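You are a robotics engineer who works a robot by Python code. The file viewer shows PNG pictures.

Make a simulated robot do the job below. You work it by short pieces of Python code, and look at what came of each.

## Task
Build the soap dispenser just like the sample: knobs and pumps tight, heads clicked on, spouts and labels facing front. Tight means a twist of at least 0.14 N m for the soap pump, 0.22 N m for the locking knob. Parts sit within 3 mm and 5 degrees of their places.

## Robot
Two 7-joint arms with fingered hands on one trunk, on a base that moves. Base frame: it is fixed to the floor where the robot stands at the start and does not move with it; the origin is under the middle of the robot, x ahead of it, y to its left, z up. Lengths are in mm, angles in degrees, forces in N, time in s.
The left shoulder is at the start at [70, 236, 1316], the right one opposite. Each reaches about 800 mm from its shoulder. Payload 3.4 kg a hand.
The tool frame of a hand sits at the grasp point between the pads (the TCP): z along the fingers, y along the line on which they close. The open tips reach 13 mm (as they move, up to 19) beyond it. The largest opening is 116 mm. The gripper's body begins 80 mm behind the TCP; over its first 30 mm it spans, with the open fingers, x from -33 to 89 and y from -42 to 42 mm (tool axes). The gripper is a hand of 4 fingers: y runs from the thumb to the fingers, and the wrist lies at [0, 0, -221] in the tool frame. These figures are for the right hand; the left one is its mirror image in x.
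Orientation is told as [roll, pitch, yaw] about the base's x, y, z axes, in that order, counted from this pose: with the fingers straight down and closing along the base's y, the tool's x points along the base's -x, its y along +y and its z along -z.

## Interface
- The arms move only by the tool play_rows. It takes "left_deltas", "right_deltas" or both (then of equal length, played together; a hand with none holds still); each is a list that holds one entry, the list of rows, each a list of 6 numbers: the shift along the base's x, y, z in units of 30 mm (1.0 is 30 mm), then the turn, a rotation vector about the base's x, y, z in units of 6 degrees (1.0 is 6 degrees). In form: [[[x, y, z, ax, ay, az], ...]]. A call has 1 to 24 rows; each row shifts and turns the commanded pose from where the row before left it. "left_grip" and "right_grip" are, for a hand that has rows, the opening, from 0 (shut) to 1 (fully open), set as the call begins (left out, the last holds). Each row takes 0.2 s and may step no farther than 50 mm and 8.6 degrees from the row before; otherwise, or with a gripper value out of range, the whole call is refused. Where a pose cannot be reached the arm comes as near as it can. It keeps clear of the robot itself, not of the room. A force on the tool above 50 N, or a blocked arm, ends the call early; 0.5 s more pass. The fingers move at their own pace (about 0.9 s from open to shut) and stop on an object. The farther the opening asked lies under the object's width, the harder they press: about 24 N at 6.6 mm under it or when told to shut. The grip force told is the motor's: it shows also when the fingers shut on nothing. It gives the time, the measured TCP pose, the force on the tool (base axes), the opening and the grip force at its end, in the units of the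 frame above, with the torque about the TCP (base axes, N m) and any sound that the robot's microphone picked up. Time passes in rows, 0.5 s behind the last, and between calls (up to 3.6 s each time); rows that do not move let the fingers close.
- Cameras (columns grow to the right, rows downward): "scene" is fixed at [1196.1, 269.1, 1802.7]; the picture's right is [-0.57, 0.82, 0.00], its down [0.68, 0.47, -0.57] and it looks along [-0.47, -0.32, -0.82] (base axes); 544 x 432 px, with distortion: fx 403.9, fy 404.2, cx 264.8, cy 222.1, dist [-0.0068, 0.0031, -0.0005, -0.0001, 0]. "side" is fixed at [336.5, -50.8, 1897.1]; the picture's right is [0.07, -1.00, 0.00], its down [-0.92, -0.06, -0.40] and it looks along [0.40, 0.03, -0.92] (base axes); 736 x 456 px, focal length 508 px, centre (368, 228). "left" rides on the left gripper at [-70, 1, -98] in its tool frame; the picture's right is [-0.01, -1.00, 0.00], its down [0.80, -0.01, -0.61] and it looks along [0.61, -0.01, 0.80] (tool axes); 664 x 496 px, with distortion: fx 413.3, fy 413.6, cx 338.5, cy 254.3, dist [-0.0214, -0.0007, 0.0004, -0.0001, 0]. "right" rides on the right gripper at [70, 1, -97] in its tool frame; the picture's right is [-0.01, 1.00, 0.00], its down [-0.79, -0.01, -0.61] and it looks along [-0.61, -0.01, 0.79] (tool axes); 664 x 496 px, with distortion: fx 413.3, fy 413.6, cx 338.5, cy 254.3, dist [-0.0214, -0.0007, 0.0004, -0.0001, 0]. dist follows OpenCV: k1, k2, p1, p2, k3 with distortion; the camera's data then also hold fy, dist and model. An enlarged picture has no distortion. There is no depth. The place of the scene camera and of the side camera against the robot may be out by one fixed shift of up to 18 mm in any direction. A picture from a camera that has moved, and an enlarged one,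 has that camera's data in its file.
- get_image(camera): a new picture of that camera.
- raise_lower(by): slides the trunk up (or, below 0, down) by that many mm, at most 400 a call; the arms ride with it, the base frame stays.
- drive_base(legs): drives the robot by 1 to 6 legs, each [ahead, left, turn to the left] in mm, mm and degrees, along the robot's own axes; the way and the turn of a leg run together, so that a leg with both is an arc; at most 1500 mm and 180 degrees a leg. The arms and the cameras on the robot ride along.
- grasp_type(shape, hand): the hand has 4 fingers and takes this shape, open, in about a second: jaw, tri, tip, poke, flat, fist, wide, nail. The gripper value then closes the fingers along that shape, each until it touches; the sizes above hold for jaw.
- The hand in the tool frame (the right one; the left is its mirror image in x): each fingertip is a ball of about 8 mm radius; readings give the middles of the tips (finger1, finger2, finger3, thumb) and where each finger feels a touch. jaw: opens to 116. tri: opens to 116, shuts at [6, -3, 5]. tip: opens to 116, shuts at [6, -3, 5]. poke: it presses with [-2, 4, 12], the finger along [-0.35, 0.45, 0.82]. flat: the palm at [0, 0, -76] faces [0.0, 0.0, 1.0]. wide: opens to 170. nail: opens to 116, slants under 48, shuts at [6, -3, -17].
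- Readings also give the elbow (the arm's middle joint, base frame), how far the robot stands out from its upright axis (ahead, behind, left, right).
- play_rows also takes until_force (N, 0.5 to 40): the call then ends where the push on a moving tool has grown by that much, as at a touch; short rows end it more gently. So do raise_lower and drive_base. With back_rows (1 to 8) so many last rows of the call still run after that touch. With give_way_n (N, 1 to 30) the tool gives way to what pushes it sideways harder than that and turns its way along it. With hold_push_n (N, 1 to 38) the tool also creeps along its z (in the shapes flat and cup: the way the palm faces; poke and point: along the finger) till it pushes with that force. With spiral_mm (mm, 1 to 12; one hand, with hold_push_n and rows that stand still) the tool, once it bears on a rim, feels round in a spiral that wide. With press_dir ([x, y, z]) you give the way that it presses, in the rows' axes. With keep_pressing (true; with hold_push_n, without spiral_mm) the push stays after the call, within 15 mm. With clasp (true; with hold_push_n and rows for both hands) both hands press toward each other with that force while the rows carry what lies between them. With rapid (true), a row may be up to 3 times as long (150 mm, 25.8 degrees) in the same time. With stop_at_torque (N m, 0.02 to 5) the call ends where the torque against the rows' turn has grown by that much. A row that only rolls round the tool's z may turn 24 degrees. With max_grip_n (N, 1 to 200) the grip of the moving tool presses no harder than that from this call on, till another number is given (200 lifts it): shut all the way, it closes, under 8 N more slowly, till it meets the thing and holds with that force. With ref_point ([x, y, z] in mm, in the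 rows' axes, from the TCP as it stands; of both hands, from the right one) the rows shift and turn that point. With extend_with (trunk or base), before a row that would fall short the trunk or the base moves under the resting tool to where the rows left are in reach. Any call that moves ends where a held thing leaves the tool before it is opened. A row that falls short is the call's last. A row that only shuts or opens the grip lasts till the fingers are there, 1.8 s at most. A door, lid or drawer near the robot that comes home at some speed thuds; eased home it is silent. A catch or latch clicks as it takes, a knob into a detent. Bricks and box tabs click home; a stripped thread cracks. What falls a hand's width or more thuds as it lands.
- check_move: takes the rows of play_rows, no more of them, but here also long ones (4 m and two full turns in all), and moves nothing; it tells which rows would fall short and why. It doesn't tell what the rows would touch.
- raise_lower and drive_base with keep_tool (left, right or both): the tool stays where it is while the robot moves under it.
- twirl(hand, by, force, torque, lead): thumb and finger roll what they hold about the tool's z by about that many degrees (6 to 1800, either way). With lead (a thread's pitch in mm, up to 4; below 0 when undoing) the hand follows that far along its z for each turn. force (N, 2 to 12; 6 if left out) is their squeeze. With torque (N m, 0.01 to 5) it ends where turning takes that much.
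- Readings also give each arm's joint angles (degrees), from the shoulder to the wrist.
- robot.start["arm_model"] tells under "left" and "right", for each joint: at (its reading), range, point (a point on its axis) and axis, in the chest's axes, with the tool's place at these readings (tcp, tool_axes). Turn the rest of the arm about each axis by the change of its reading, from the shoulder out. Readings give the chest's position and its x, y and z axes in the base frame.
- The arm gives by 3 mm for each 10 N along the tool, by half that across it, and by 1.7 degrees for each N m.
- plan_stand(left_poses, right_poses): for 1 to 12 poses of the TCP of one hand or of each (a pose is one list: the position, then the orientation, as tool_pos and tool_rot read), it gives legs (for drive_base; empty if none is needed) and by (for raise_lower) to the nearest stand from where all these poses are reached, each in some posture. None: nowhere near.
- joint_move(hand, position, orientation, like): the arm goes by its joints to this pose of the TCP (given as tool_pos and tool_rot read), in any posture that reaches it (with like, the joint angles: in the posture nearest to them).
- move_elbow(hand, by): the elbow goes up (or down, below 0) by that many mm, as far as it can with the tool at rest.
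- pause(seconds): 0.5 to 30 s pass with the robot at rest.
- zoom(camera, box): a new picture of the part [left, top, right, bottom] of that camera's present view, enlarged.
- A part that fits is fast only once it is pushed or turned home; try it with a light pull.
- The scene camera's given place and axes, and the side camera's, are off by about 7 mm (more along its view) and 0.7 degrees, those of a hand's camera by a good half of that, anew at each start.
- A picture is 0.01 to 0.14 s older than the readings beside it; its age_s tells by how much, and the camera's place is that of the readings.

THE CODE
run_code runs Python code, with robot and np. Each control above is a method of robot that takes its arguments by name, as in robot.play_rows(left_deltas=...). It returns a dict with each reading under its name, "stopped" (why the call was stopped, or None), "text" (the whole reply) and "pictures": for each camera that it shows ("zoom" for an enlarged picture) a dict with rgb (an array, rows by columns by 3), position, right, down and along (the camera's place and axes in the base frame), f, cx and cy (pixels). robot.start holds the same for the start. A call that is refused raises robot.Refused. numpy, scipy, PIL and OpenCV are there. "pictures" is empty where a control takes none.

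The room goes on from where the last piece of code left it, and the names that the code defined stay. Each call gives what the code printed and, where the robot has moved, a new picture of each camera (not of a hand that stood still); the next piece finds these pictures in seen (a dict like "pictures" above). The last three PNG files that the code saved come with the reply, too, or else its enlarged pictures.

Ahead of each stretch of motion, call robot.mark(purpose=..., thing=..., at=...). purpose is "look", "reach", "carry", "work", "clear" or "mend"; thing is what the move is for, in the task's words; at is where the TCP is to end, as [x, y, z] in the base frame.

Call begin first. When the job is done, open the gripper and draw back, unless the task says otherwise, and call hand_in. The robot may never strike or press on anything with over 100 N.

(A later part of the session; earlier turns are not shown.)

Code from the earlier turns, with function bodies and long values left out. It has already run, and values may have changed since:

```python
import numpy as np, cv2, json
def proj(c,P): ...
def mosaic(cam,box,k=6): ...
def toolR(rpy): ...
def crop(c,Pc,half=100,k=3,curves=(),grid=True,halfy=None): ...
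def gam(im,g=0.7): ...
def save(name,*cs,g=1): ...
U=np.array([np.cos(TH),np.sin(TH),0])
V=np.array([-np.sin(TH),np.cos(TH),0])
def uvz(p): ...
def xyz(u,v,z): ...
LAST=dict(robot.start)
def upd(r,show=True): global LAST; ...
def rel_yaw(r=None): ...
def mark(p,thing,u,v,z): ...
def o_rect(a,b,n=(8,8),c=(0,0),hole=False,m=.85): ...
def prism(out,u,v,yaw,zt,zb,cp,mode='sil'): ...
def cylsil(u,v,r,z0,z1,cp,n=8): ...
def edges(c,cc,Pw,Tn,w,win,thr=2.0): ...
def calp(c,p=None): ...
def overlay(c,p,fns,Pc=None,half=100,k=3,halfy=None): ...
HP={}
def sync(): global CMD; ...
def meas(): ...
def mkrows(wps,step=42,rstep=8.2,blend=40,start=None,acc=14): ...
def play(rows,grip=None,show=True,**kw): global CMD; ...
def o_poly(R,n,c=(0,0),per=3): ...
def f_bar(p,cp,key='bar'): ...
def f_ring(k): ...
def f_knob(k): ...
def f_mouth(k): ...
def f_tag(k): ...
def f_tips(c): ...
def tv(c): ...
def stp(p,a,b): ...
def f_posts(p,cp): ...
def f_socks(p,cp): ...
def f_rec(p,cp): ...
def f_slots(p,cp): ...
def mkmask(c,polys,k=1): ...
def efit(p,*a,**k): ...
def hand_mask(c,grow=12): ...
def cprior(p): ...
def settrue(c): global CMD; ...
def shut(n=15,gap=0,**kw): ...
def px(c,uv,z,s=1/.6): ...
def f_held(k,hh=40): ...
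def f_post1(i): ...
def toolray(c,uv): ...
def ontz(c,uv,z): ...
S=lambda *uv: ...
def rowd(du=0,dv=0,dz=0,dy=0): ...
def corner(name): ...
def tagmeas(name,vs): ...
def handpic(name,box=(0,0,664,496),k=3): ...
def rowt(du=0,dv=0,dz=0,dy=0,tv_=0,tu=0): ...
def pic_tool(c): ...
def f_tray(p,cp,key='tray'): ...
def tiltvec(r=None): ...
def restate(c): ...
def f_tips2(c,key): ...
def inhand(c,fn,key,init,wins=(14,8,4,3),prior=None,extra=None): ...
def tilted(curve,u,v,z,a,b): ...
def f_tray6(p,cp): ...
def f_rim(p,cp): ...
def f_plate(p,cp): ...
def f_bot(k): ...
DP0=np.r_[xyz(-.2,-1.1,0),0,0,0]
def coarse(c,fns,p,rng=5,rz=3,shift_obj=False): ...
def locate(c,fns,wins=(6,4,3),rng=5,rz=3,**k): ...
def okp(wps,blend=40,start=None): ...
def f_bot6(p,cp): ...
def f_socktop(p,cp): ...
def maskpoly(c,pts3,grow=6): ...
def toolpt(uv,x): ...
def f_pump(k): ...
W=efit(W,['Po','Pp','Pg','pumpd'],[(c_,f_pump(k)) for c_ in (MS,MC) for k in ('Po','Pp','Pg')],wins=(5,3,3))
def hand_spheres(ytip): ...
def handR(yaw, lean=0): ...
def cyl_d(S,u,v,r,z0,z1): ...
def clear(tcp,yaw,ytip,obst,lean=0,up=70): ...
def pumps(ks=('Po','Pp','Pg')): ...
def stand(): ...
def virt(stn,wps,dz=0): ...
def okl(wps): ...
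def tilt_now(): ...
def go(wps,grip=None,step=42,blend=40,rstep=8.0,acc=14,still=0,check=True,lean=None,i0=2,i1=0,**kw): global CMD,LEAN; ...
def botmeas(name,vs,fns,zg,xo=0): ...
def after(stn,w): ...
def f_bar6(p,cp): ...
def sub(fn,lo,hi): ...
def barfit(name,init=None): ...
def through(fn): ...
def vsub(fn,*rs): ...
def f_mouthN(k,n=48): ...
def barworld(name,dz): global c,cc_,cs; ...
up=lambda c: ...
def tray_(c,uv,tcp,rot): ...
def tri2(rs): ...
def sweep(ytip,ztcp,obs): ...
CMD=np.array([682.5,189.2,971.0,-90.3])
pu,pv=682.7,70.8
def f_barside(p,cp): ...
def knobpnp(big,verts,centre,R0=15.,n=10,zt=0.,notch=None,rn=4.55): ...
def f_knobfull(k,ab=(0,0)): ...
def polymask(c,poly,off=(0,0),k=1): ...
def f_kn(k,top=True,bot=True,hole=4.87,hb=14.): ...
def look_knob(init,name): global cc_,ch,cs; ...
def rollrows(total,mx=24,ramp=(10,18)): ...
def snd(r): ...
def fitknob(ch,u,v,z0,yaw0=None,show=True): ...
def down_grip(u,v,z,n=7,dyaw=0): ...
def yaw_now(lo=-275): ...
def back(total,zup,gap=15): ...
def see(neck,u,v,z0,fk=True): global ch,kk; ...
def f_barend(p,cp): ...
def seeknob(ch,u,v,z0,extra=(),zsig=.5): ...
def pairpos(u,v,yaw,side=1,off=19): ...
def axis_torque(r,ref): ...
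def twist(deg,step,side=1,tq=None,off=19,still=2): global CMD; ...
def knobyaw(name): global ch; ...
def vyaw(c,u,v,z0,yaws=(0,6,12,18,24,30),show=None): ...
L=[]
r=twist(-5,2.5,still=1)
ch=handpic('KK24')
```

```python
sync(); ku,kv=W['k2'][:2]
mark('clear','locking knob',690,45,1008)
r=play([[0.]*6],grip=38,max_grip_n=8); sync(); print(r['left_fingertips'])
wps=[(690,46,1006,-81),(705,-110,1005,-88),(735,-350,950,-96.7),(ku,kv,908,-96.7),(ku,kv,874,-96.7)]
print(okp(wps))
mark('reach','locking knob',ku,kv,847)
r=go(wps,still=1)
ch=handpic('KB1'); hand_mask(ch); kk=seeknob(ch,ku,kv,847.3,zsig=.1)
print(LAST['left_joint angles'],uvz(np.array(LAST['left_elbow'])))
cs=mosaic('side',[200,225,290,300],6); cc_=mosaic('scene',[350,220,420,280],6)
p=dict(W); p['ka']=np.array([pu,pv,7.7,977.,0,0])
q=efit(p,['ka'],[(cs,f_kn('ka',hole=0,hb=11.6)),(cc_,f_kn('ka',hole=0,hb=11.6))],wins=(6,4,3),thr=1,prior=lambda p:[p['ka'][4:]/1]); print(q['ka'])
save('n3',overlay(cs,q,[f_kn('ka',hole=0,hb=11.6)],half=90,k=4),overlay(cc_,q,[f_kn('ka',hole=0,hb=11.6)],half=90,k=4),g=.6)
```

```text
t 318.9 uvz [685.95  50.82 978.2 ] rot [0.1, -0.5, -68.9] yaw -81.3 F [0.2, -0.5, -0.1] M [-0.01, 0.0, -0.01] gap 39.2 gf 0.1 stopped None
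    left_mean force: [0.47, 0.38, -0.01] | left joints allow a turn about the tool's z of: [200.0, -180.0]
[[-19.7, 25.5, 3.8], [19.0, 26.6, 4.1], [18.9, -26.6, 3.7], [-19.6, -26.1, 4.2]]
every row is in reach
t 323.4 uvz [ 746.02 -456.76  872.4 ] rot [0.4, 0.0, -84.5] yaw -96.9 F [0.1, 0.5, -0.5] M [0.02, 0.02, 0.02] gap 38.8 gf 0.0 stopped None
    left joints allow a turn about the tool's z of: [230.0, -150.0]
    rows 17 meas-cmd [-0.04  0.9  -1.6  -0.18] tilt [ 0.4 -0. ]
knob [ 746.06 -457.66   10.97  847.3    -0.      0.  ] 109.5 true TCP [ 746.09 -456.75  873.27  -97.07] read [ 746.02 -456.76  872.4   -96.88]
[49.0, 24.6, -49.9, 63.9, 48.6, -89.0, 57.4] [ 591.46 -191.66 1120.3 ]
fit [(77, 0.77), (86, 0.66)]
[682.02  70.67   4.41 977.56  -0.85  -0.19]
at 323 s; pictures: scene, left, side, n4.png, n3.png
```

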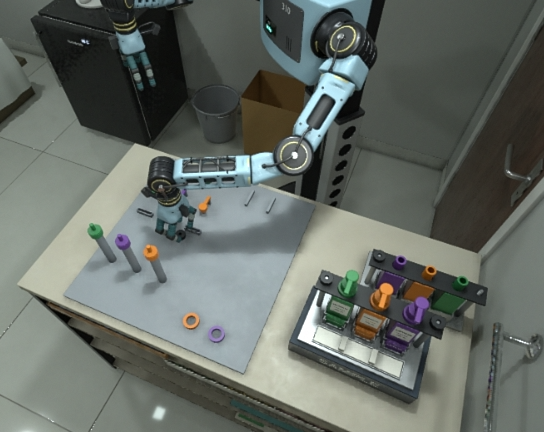

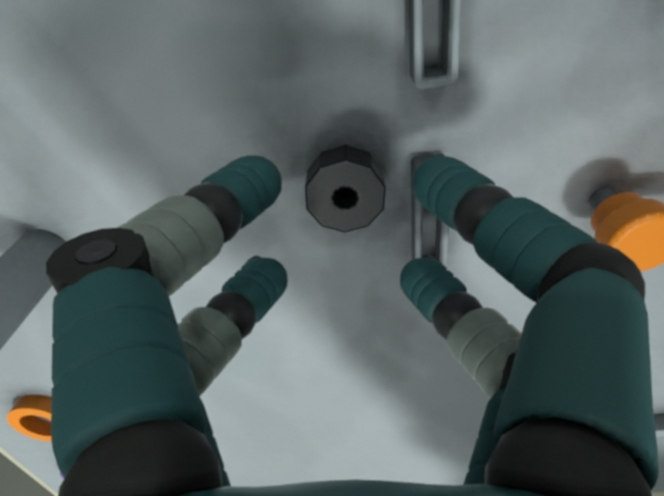

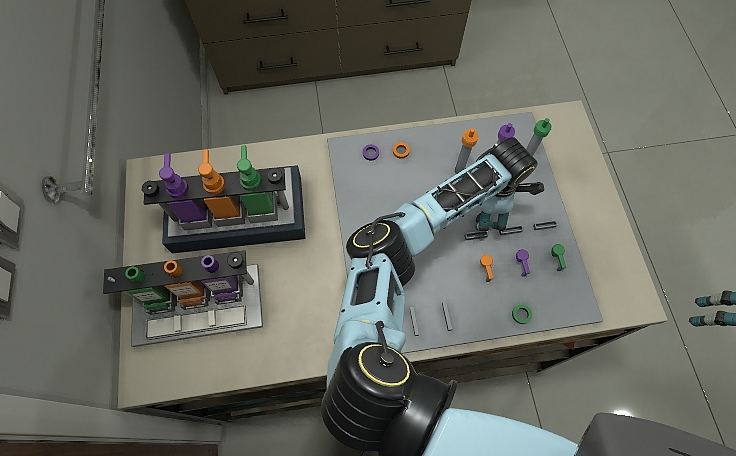

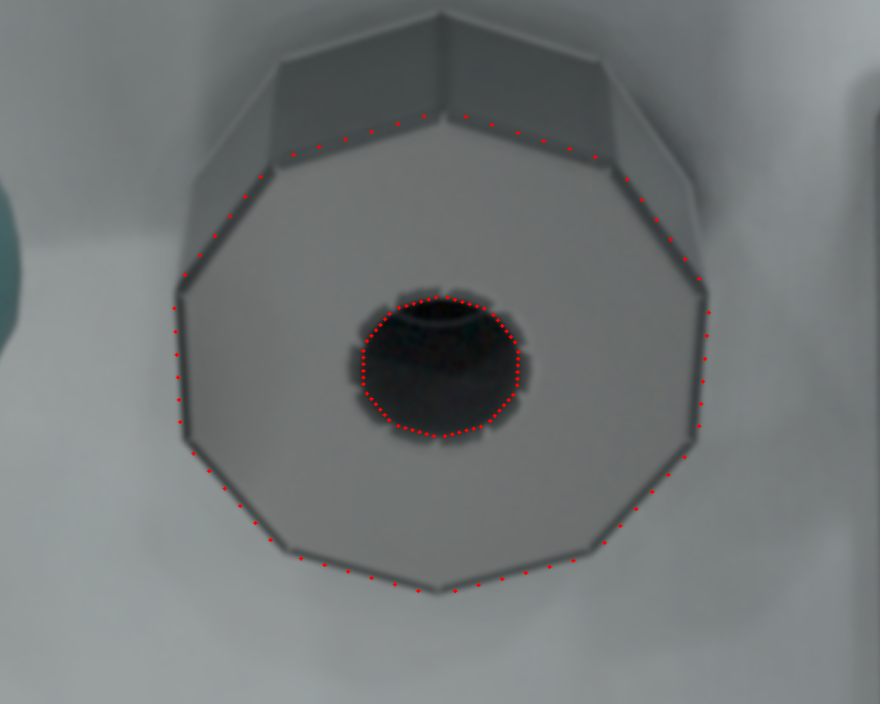

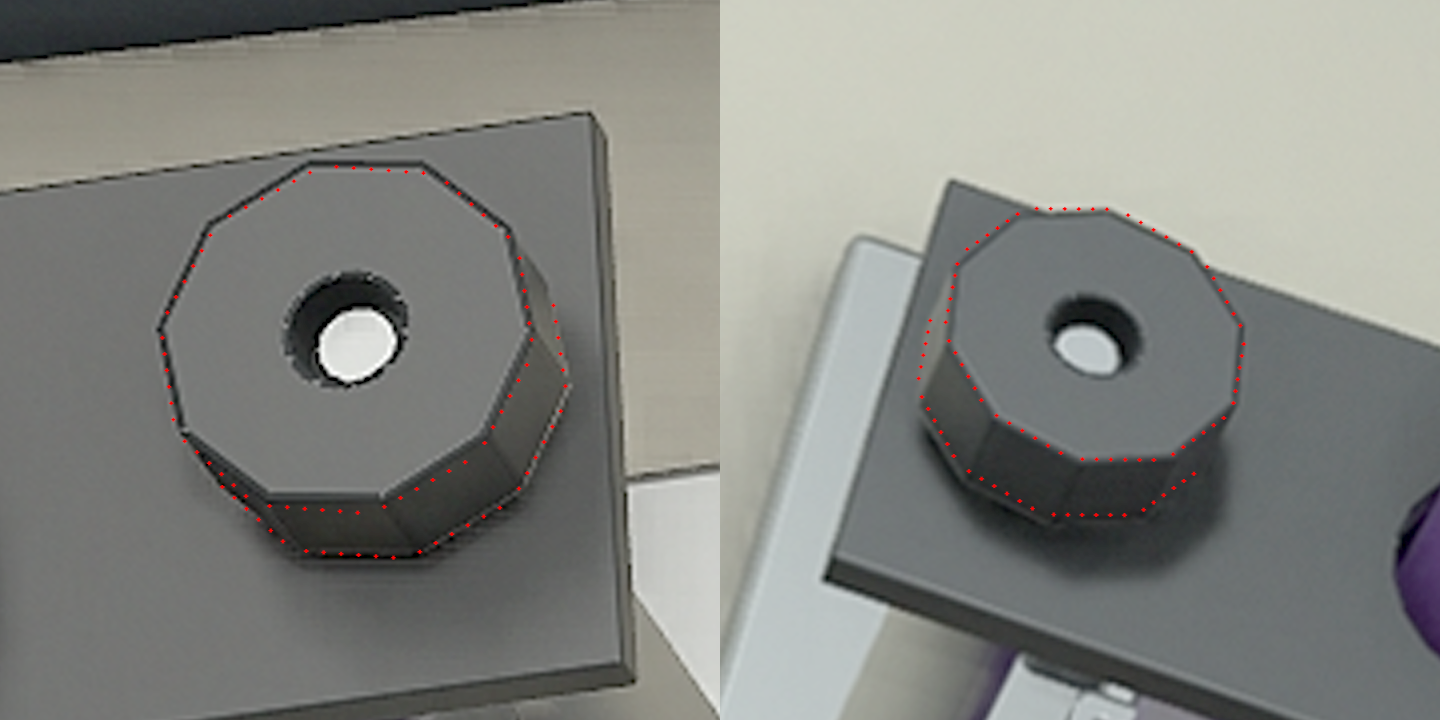

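```python
r=go([(ku,kv+.5,848,-97)],grip=20,acc=7,still=1)
print(r.get('left_touch'))
r=shut(7)
print(r.get('left_touch'))
ch=handpic('KB2'); save('n4',crop(ch,[1030,725],220,2.2,halfy=170),g=.45)
```

```text
t 324.8 uvz [ 747.72 -456.93  847.8 ] rot [0.4, 0.0, -84.5] yaw -96.9 F [0.4, -0.3, 0.7] M [-0.01, 0.01, 0.01] gap 18.4 gf 0.0 stopped None
    left joints allow a turn about the tool's z of: [230.0, -150.0]
    rows 4 meas-cmd [ 1.67  0.23 -0.2   0.12] tilt [ 0.4 -0. ]
None
t 326.2 uvz [ 747.7  -457.03  847.7 ] rot [0.4, 0.0, -84.5] yaw -96.9 F [-1.3, 0.3, 0.6] M [0.03, 0.02, 0.02] gap 4.6 gf 6.3 stopped None
    left_mean force: [0.01, -0.01, 0.05] | left_touch: [[-14.5, 4.6, 2.9], [14.5, 4.1, 2.5], [14.7, -2.6, 3.0], [-13.8, -5.1, 3.9]] | left joints allow a turn about the tool's z of: [230.0, -150.0]
    tips [[-18.4, 7.1, 3.1], [18.9, 7.4, 4.3], [18.3, -7.3, 2.7], [-18.5, -7.9, 4.0]]
[[-14.5, 4.6, 2.9], [14.5, 4.1, 2.5], [14.7, -2.6, 3.0], [-13.8, -5.1, 3.9]]
at 326 s; pictures: scene, left, side, n4.png
```

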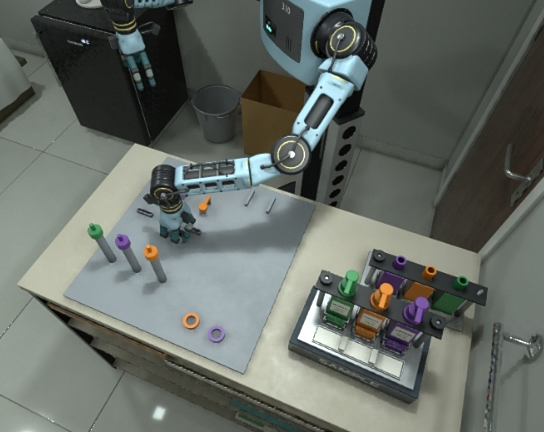

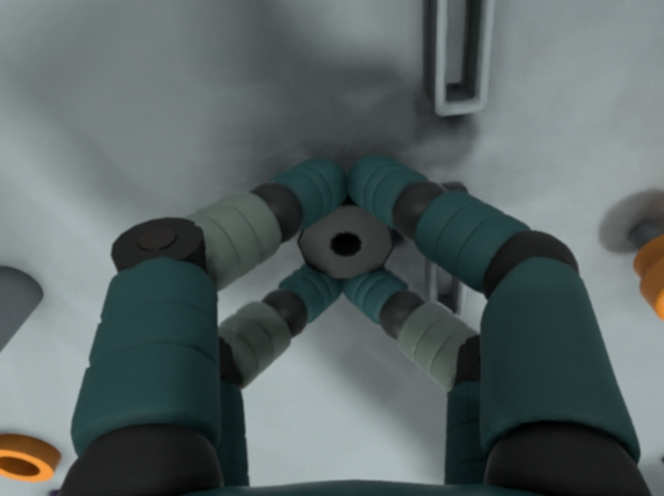

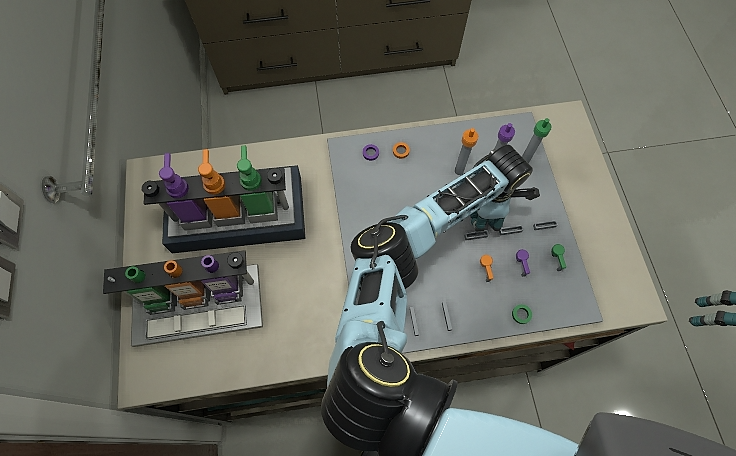

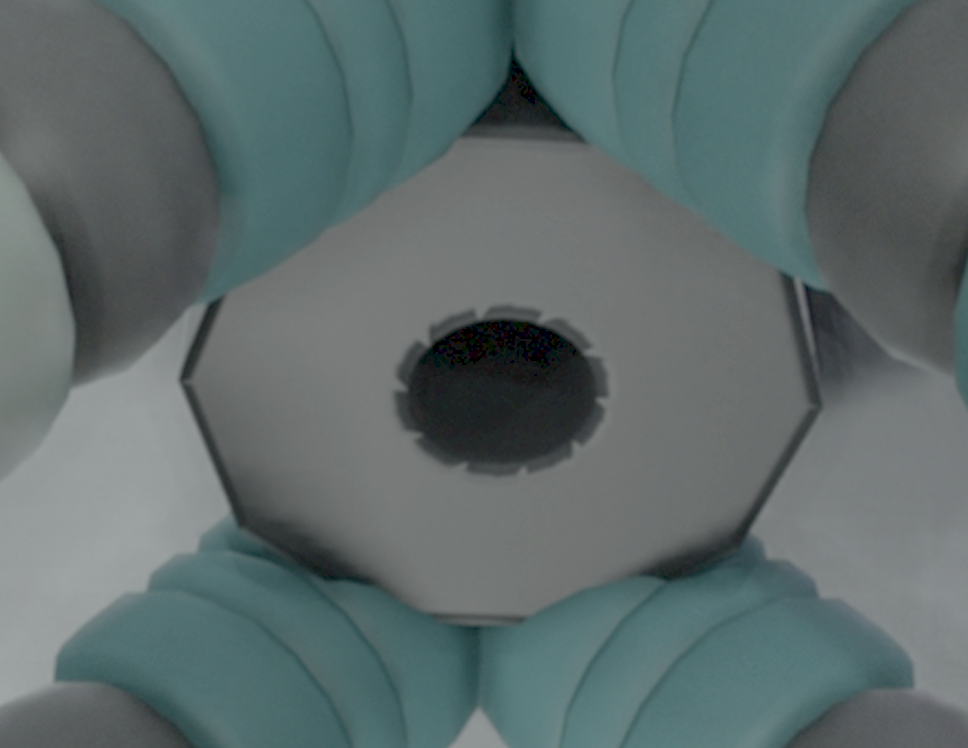

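```python
sync(); pu,pv=682.7,306.8
wps=[(ku+1,kv+1,895,-97),(728,-300,985,-75),(706,-100,1030,-42),(696,160,1036,-2),(pu+.5,pv-1,1030,14),(pu,pv-1,1003,14)]
print(okp(wps))
mark('carry','locking knob',pu,pv,981)
r=go(wps,still=2,blend=[30,60,60,60,22])
print(r['left_fingertips'],r.get('left_touch'),r['left_joint angles'],uvz(np.array(LAST['left_elbow'])))
ch=handpic('KB3'); hand_mask(ch,6); ch['dp']=DP0.copy()
save('n5',overlay(ch,W,[f_barend,f_post1(1),f_mouth('Mg')],Pc=[996,744],half=990,k=0.55,halfy=740),g=.7)
cs=mosaic('side',[85,240,165,310],6); cc_=mosaic('scene',[440,240,520,320],6); save('n3',gam(cv2.resize(cs['rgb'],None,fx=1.7,fy=1.7),.7),gam(cv2.resize(cc_['rgb'],None,fx=1.6,fy=1.6),.7))
```

```text
every row is in reach
t 331.4 uvz [ 684.31  306.92 1001.3 ] rot [0.4, 0.1, 26.2] yaw 13.8 F [-0.4, -0.2, 0.7] M [0.0, -0.01, 0.01] gap 2.2 gf 7.7 stopped None
    left_mean force: [-0.17, 0.08, -0.41] | left_touch: [[-16.0, 2.0, 2.4], [15.1, 4.4, 2.7], -, [-14.7, -2.2, 3.5]] | left joints allow a turn about the tool's z of: [240.0, -110.0]
    rows 22 meas-cmd [ 1.61  1.12 -1.7  -0.18] tilt [0.4 0.1]
[[-18.5, 5.4, 2.6], [19.5, 7.3, 2.3], [18.5, -4.9, 3.4], [-19.5, -6.3, 4.0]] [[-16.0, 2.0, 2.4], [15.1, 4.4, 2.7], None, [-14.7, -2.2, 3.5]] [48.8, 116.6, -102.9, 53.8, 138.0, -64.6, 65.7] [ 468.34  113.12 1331.8 ]
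at 331 s; pictures: scene, left, side, n5.png, n3.png
```

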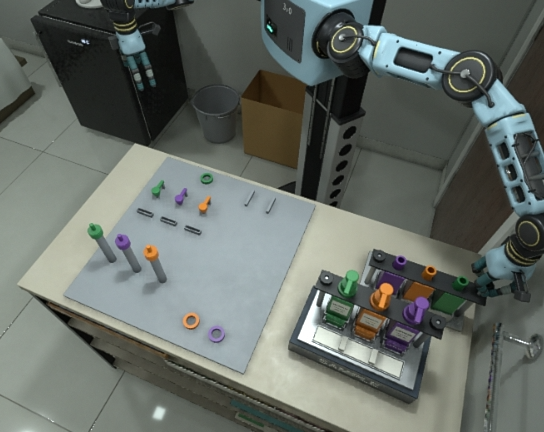

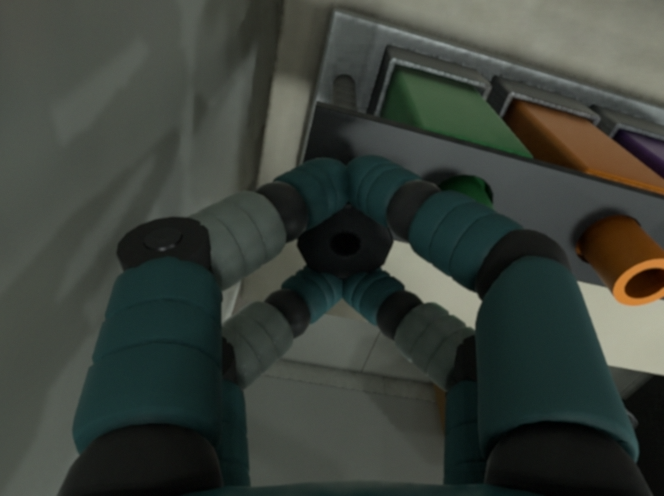

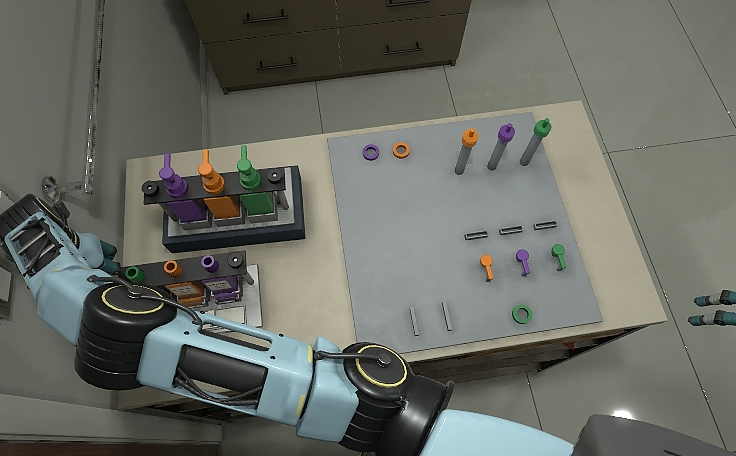

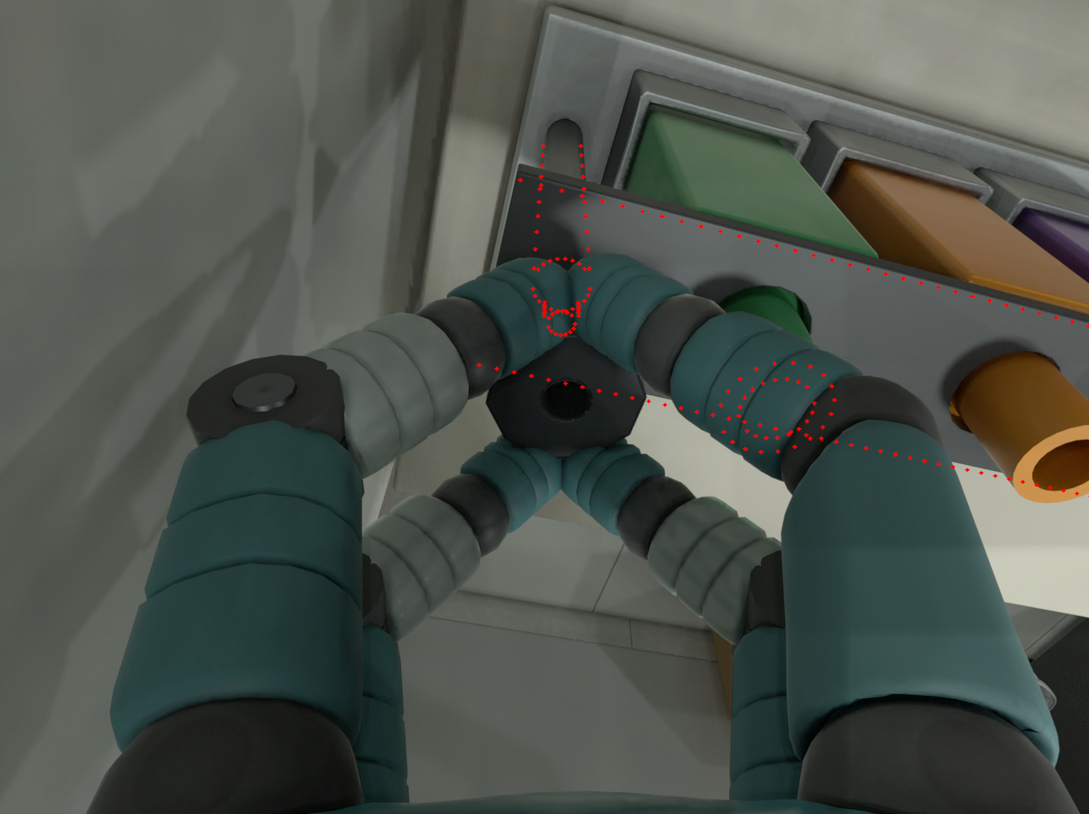

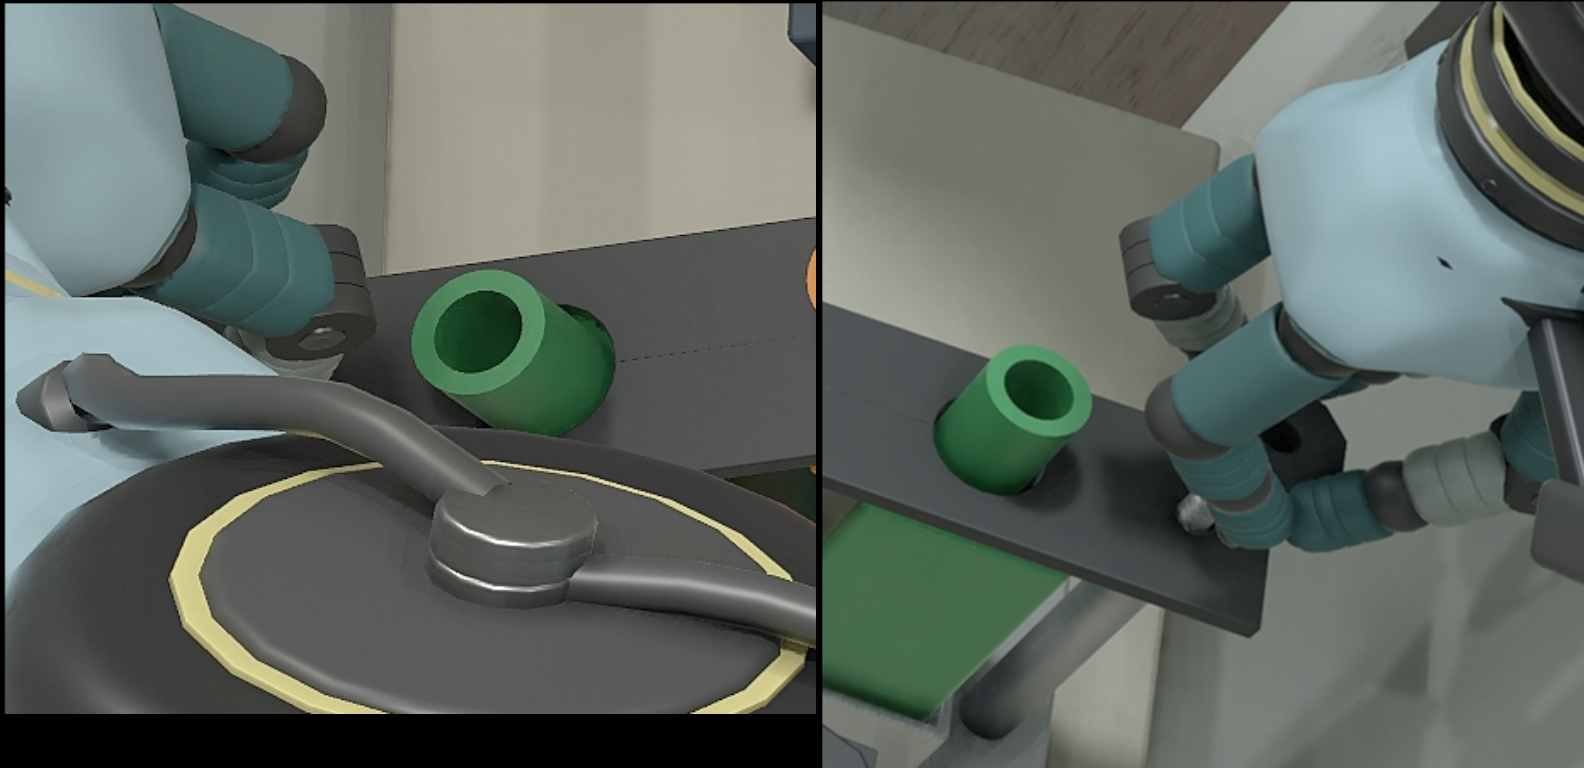

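```python
def f_barout(p,cp):
    u,v,yaw,z=p['bar']; return prism(o_rect(135,24,(60,12),m=.985),u,v,yaw,z,z-5,cp)
def f_postlow(i):
    def f(p,cp):
        u,v=stp(p,0,i*118); P,Tn,w=cylsil(u,v,6.96,838,950,cp,30)
        X=P+(cp-P)*((954.4-P[:,2])/(cp[2]-P[:,2]))[:,None]; vis=(np.abs(X@U-682.6)>26)|(np.abs(X@V-189)>137)
        return P,Tn,w*vis
    return f
qn=efit(dict(W),['Mg'],[(cc_,f_mouthN('Mg',24)),(cs,f_mouthN('Mg',24))],wins=(6,4,3),thr=1); print(qn['Mg']); W['Mg']=qn['Mg'].copy()
# the bar as it now lies
cb=mosaic('scene',[365,240,480,310],6)
p=dict(W); p0=W['bar'].copy(); qb=efit(p,['bar'],[(cb,vsub(f_barout,(0,280)))],wins=(5,3),prior=lambda p:[(p['bar']-p0)/np.array([1,1,1,.1])],thr=1); print(qb['bar']); W['bar']=qb['bar'].copy()
locate(ch,[f_barout,f_postlow(1),f_mouthN('Mo',32)],wins=(12,6,4,3))
big=crop(ch,[1030,725],170,3,halfy=130); bigg=dict(big); bigg['rgb']=cv2.GaussianBlur(gam(big['rgb'],.45),(0,0),1.5); bigg.pop('mask',None)
b1=polymask(bigg,[(40,360),(330,335),(360,250),(700,250),(740,335),(990,360),(990,520),(830,640),(780,600),(250,590),(190,610),(60,500)])
p=dict(W); p['kk']=np.array([CMD[0],CMD[1],14+18-36+0,CMD[2]+.5,0,0])
q5=efit(p,['kk'],[(b1,f_kn('kk',bot=False,hole=4.4))],wins=(30,18,10,6),sig=1.5,thr=.5,prior=lambda p:[p['kk'][4:]/2]); print(q5['kk'],q5['_sd'])
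save('n4',overlay(bigg,q5,[f_kn('kk',bot=False,hole=4.4)],Pc=[510,390],half=510,k=.8,halfy=390),gam(overlay(cc_,q5,[f_kn('kk',hole=4.4,hb=12)],half=70,k=4.4)['rgb'],.5))
save('n5',overlay(ch,W,[f_barout,f_postlow(1),f_mouth('Mo')],Pc=[1400,500],half=590,k=0.9,halfy=500),g=.7)
```

```text
fit [(44, 0.2), (44, 0.12)]
[682.22 259.19 987.31]
fit [(100, 0.1)]
[682.83 189.13  89.61 959.4 ]
fit [(35, 0.2), (19, 0.22), (32, 0.18)]
dp [-0.82 -0.42  0.75] [-0.04  0.08 -0.02] sd [0.09 0.2  0.1  0.1  0.1  0.05]
true TCP [ 682.34  306.27 1001.45   13.81]
fit [(73, 1.42)]
[ 682.48  306.55   -1.93 1002.16    1.03    1.21] {'kk': array([0.18, 0.05, 0.63, 0.26, 0.43, 0.65])}
at 331 s; pictures: n4.png, n5.png
```

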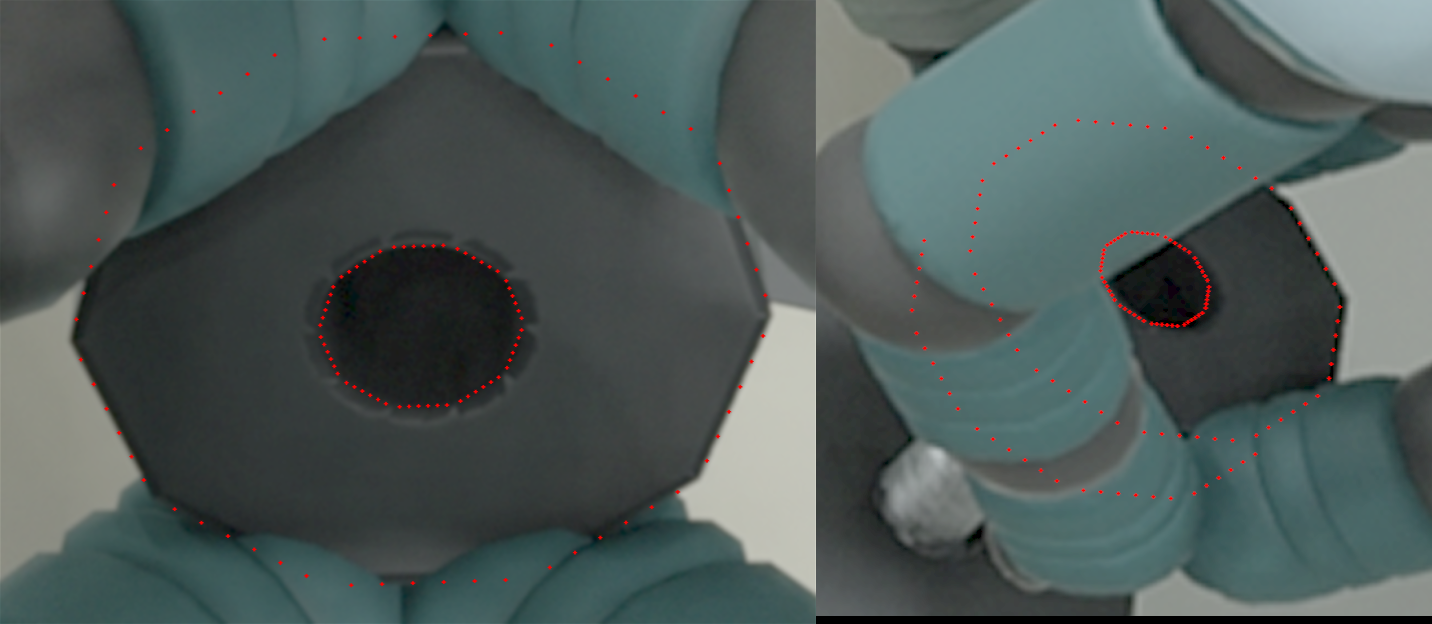

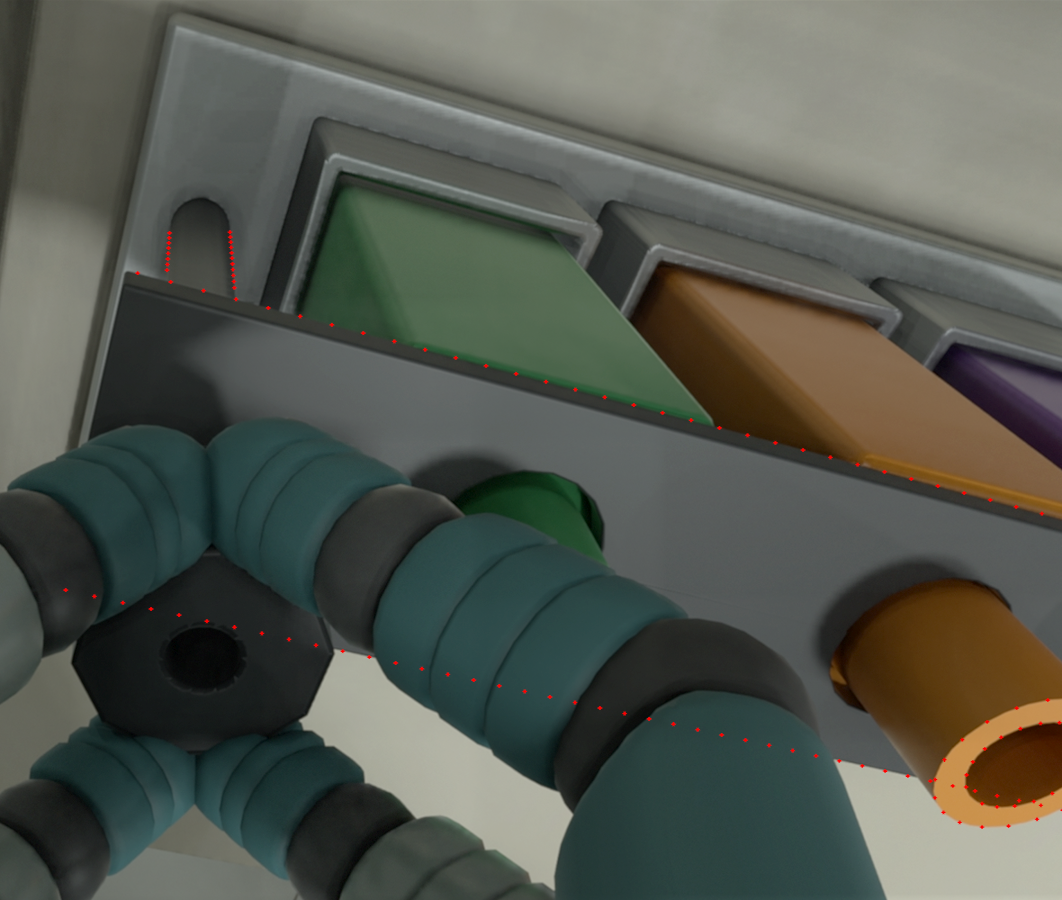

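```python
r=play([rowd(0,0,-4),rowd(0,0,-4),rowd(0,0,-2)]+[rowd(0,0,-1.3)]*3+[rowd(0,0,-2)]*3+[rowd(0,0,-1)]*3,until_force=2.0)
print(r['left_fingertips'],r.get('left_touch'),meas())
ch=handpic('KB4'); hand_mask(ch,6); locate(ch,[f_barout,f_postlow(1)],wins=(12,6,4,3))
save('n4',crop(ch,[1030,725],220,2.2,halfy=170),g=.45)
```

```text
t 333.4 uvz [682.97 305.48 990.  ] rot [0.4, -0.1, 26.2] yaw 13.8 F [-0.2, 0.4, -0.2] M [0.02, -0.04, -0.01] gap 2.2 gf 6.7 stopped stopped in row 7 (left hand): the force on the tool changed by as much as was asked; the commanded pose now lies on the row's line, as far along as the tool got
    left_touch: [-, [15.1, 3.5, 2.1], -, [-14.5, -3.5, 3.8]] | left joints allow a turn about the tool's z of: [240.0, -110.0] | stopped in row 7 (left hand): the force on the tool changed by as much as was asked; the commanded pose now lies on the row's line, as far along as the tool got
[[-18.5, 5.4, 2.6], [19.5, 7.3, 2.3], [18.5, -4.9, 3.4], [-19.5, -6.3, 4.0]] [None, [15.1, 3.5, 2.1], None, [-14.5, -3.5, 3.8]] [682.97 305.48 990.    13.82]
fit [(32, 0.28), (19, 0.27)]
dp [-0.34 -0.71 -3.34] [-0.04  0.04 -0.01] sd [0.27 0.27 0.73 0.13 0.14 0.06]
true TCP [681.67 305.28 986.52  13.82]
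at 333 s; pictures: scene, left, side, n4.png
```

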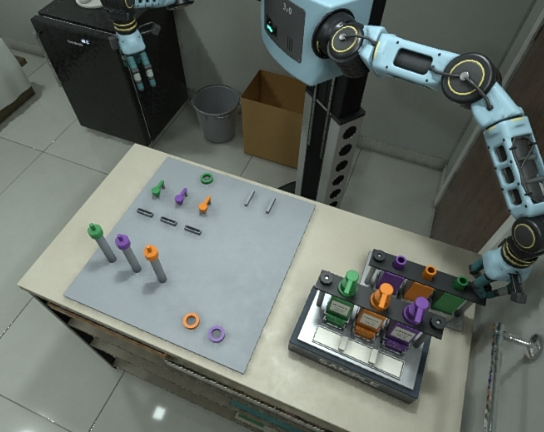

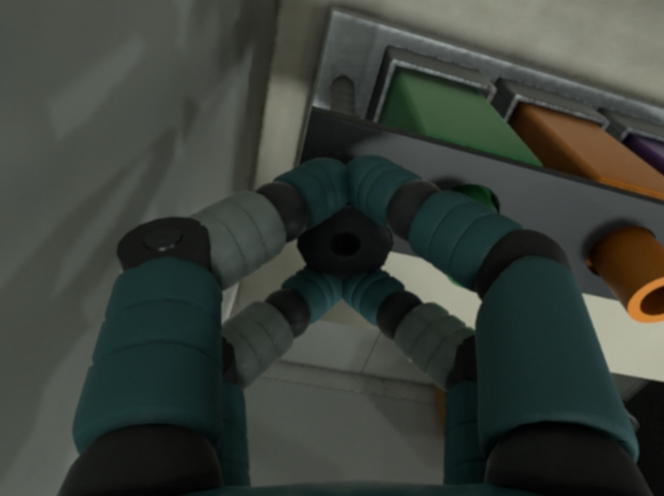

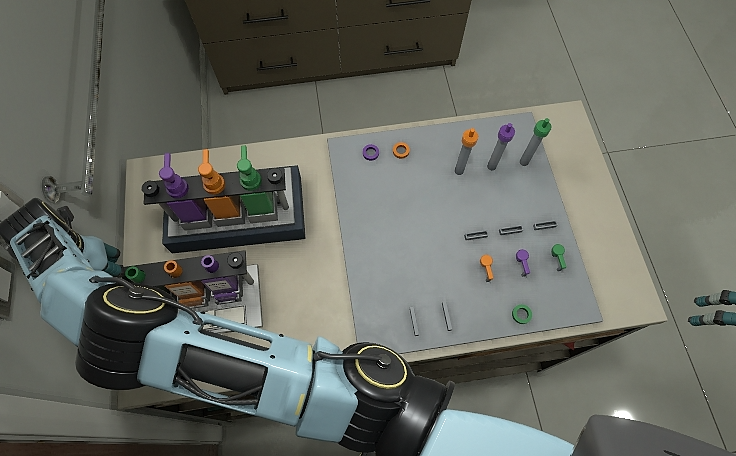

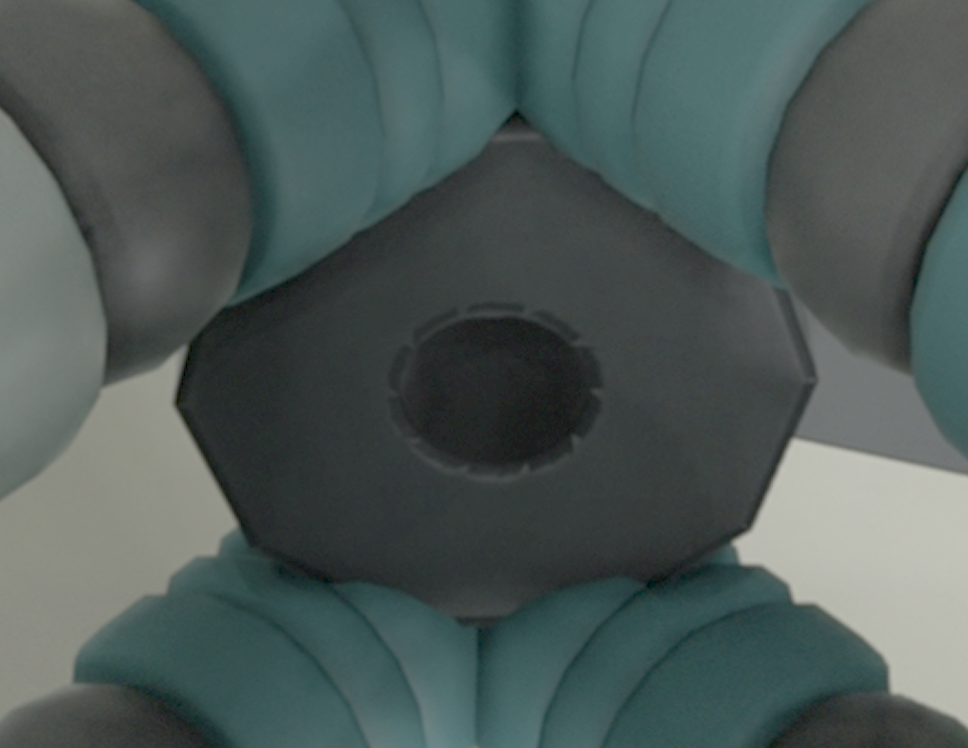

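```python
ch['dp']=DP0.copy(); locate(ch,[f_barout,f_postlow(1),f_mouthN('Mo',32)],wins=(12,6,4,3),rz=1.5)
d=np.array([682.55,306.5])-CMD[:2]; print(d)
r=play([rowd(d[0]*.7,d[1]*.7,.3),[0.]*6]+[rowd(0,0,-1)]*3+[rowd(0,0,-1.5)]*3+[rowd(0,0,-1)]*4,until_force=2.5)
print(r['left_fingertips'],r.get('left_touch'),meas())
ch=handpic('KB5'); hand_mask(ch,6); locate(ch,[f_barout,f_postlow(1),f_mouthN('Mo',32)],wins=(12,6,4,3),rz=1.5)
save('n4',crop(ch,[1030,725],220,2.2,halfy=170),g=.45)
```

```text
fit [(33, 0.22), (21, 0.11), (26, 0.28)]
dp [-1.08 -1.02  0.82] [-0.03  0.07 -0.02] sd [0.08 0.19 0.09 0.1  0.1  0.06]
true TCP [680.92 304.97 990.68  13.81]
[1.63 1.53]
t 336.0 uvz [683.78 307.76 981.5 ] rot [0.4, -0.2, 26.2] yaw 13.8 F [-1.0, -0.6, 0.6] M [-0.01, -0.03, -0.01] gap 1.9 gf 6.8 stopped stopped in row 11 (left hand): the force on the tool changed by as much as was asked; the commanded pose now lies on the row's line, as far along as the tool got
    left_touch: [-, [15.7, 4.5, 2.8], [16.2, -2.3, 2.8], [-14.8, -2.5, 3.9]] | left joints allow a turn about the tool's z of: [240.0, -110.0] | stopped in row 11 (left hand): the force on the tool changed by as much as was asked; the commanded pose now lies on the row's line, as far along as the tool got
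[[-18.5, 5.4, 2.6], [19.5, 7.3, 2.3], [18.5, -4.9, 3.4], [-19.5, -6.3, 4.0]] [None, [15.7, 4.5, 2.8], [16.2, -2.3, 2.8], [-14.8, -2.5, 3.9]] [683.78 307.76 981.5   13.82]
fit [(34, 0.22), (25, 0.26), (12, 0.15)]
dp [-1.73 -0.5   0.31] [ 0.01  0.12 -0.03] sd [0.07 0.19 0.12 0.11 0.11 0.06]
true TCP [682.17 306.47 981.91  13.85]
at 336 s; pictures: scene, left, side, n4.png
```

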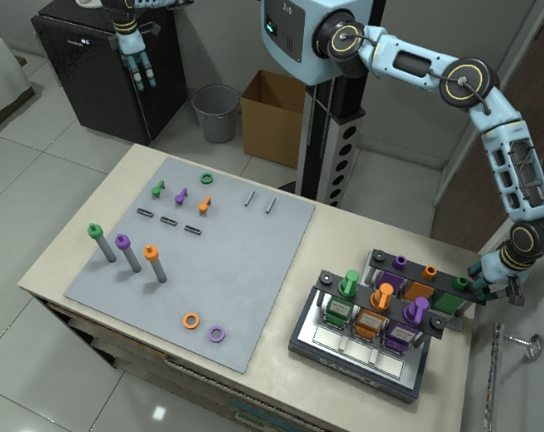

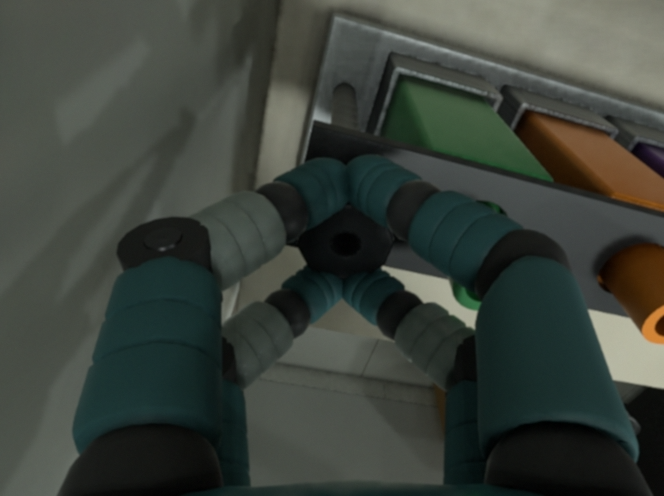

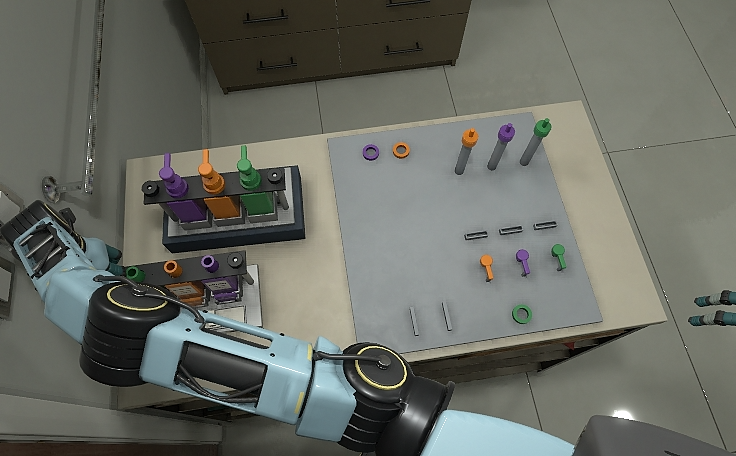

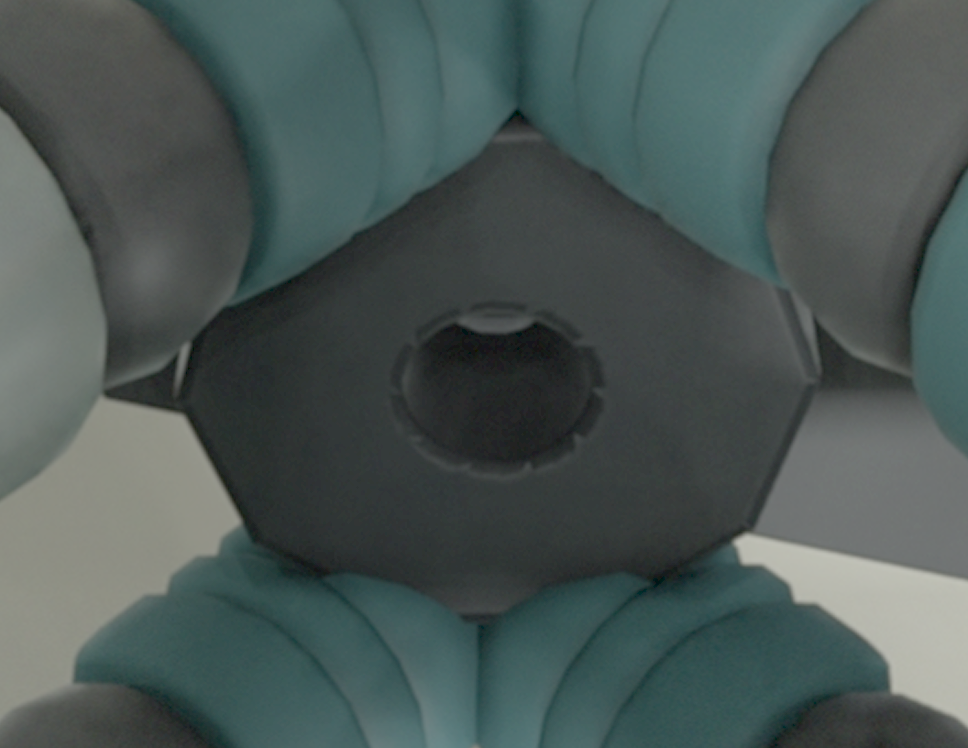

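```python
mark('work','locking knob',pu,pv,977)
r=play(rollrows(-211),hold_push_n=2.0,stop_at_torque=0.14); snd(r)
print(r['left_fingertips'],meas(),r['left_joint angles'],uvz(np.array(r['left_elbow'])))
def back2(total,zup,gap=14):
    dz=zup-CMD[2]
    r=play([[0.]*6,rowd(0,0,dz*.5,3),rowd(0,0,dz*.5,8)]+rollrows(total-11,ramp=(17,))+[],grip=gap); snd(r); return r
def see2(name,u,v,z0,necks=('Mo',),post=1):
    global ch,kk
    ch=handpic(name); hand_mask(ch,6); locate(ch,[f_barout,f_postlow(post)]+[f_mouthN(k,32) for k in necks],wins=(12,6,4,3),rz=1.5)
    kk=fitknob(ch,u,v,z0); return kk
r=back2(213,991.5)
see2('KB6',pu,pv,981.9)
print(LAST['left_joint angles'],uvz(np.array(LAST['left_elbow'])))
```

```text
t 338.8 uvz [684.37 305.78 980.  ] rot [-0.3, 0.1, 175.1] yaw -197.3 F [2.4, -0.5, 0.3] M [0.01, -0.01, 0.03] gap 0.6 gf 7.3 stopped None
    left_touch: [-, [13.8, 3.2, 3.6], [14.4, -2.8, 2.0], [-15.8, -3.1, 2.6]] | left joints allow a turn about the tool's z of: [30.0, -320.0]
[[-18.5, 5.4, 2.6], [19.0, 4.5, 2.4], [18.1, -3.2, 1.7], [-20.3, -6.5, 2.8]] [ 684.37  305.78  980.   -197.28] [79.5, 118.3, -107.5, 52.3, 111.1, -72.0, -139.2] [ 447.03  127.01 1285.6 ]
t 342.7 uvz [682.64 306.78 988.6 ] rot [0.0, -0.1, 28.4] yaw 16.0 F [0.2, -0.3, 0.2] M [0.0, 0.01, -0.04] gap 13.5 gf 0.1 stopped None
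    left joints allow a turn about the tool's z of: [240.0, -110.0]
fit [(41, 0.25), (20, 0.34), (11, 0.17)]
dp [-3.02 -0.54  0.57] [-0.15 -0.01 -0.24] sd [0.08 0.1  0.12 0.08 0.11 0.05]
true TCP [681.87 307.32 989.74  15.89]
knob [682.05 306.78   8.31 981.82   0.06  -0.36] 53
[57.5, 115.9, -105.9, 52.3, 132.1, -65.8, 69.2] [ 466.69  120.04 1316.2 ]
at 343 s; pictures: scene, left, side, n4.png
```

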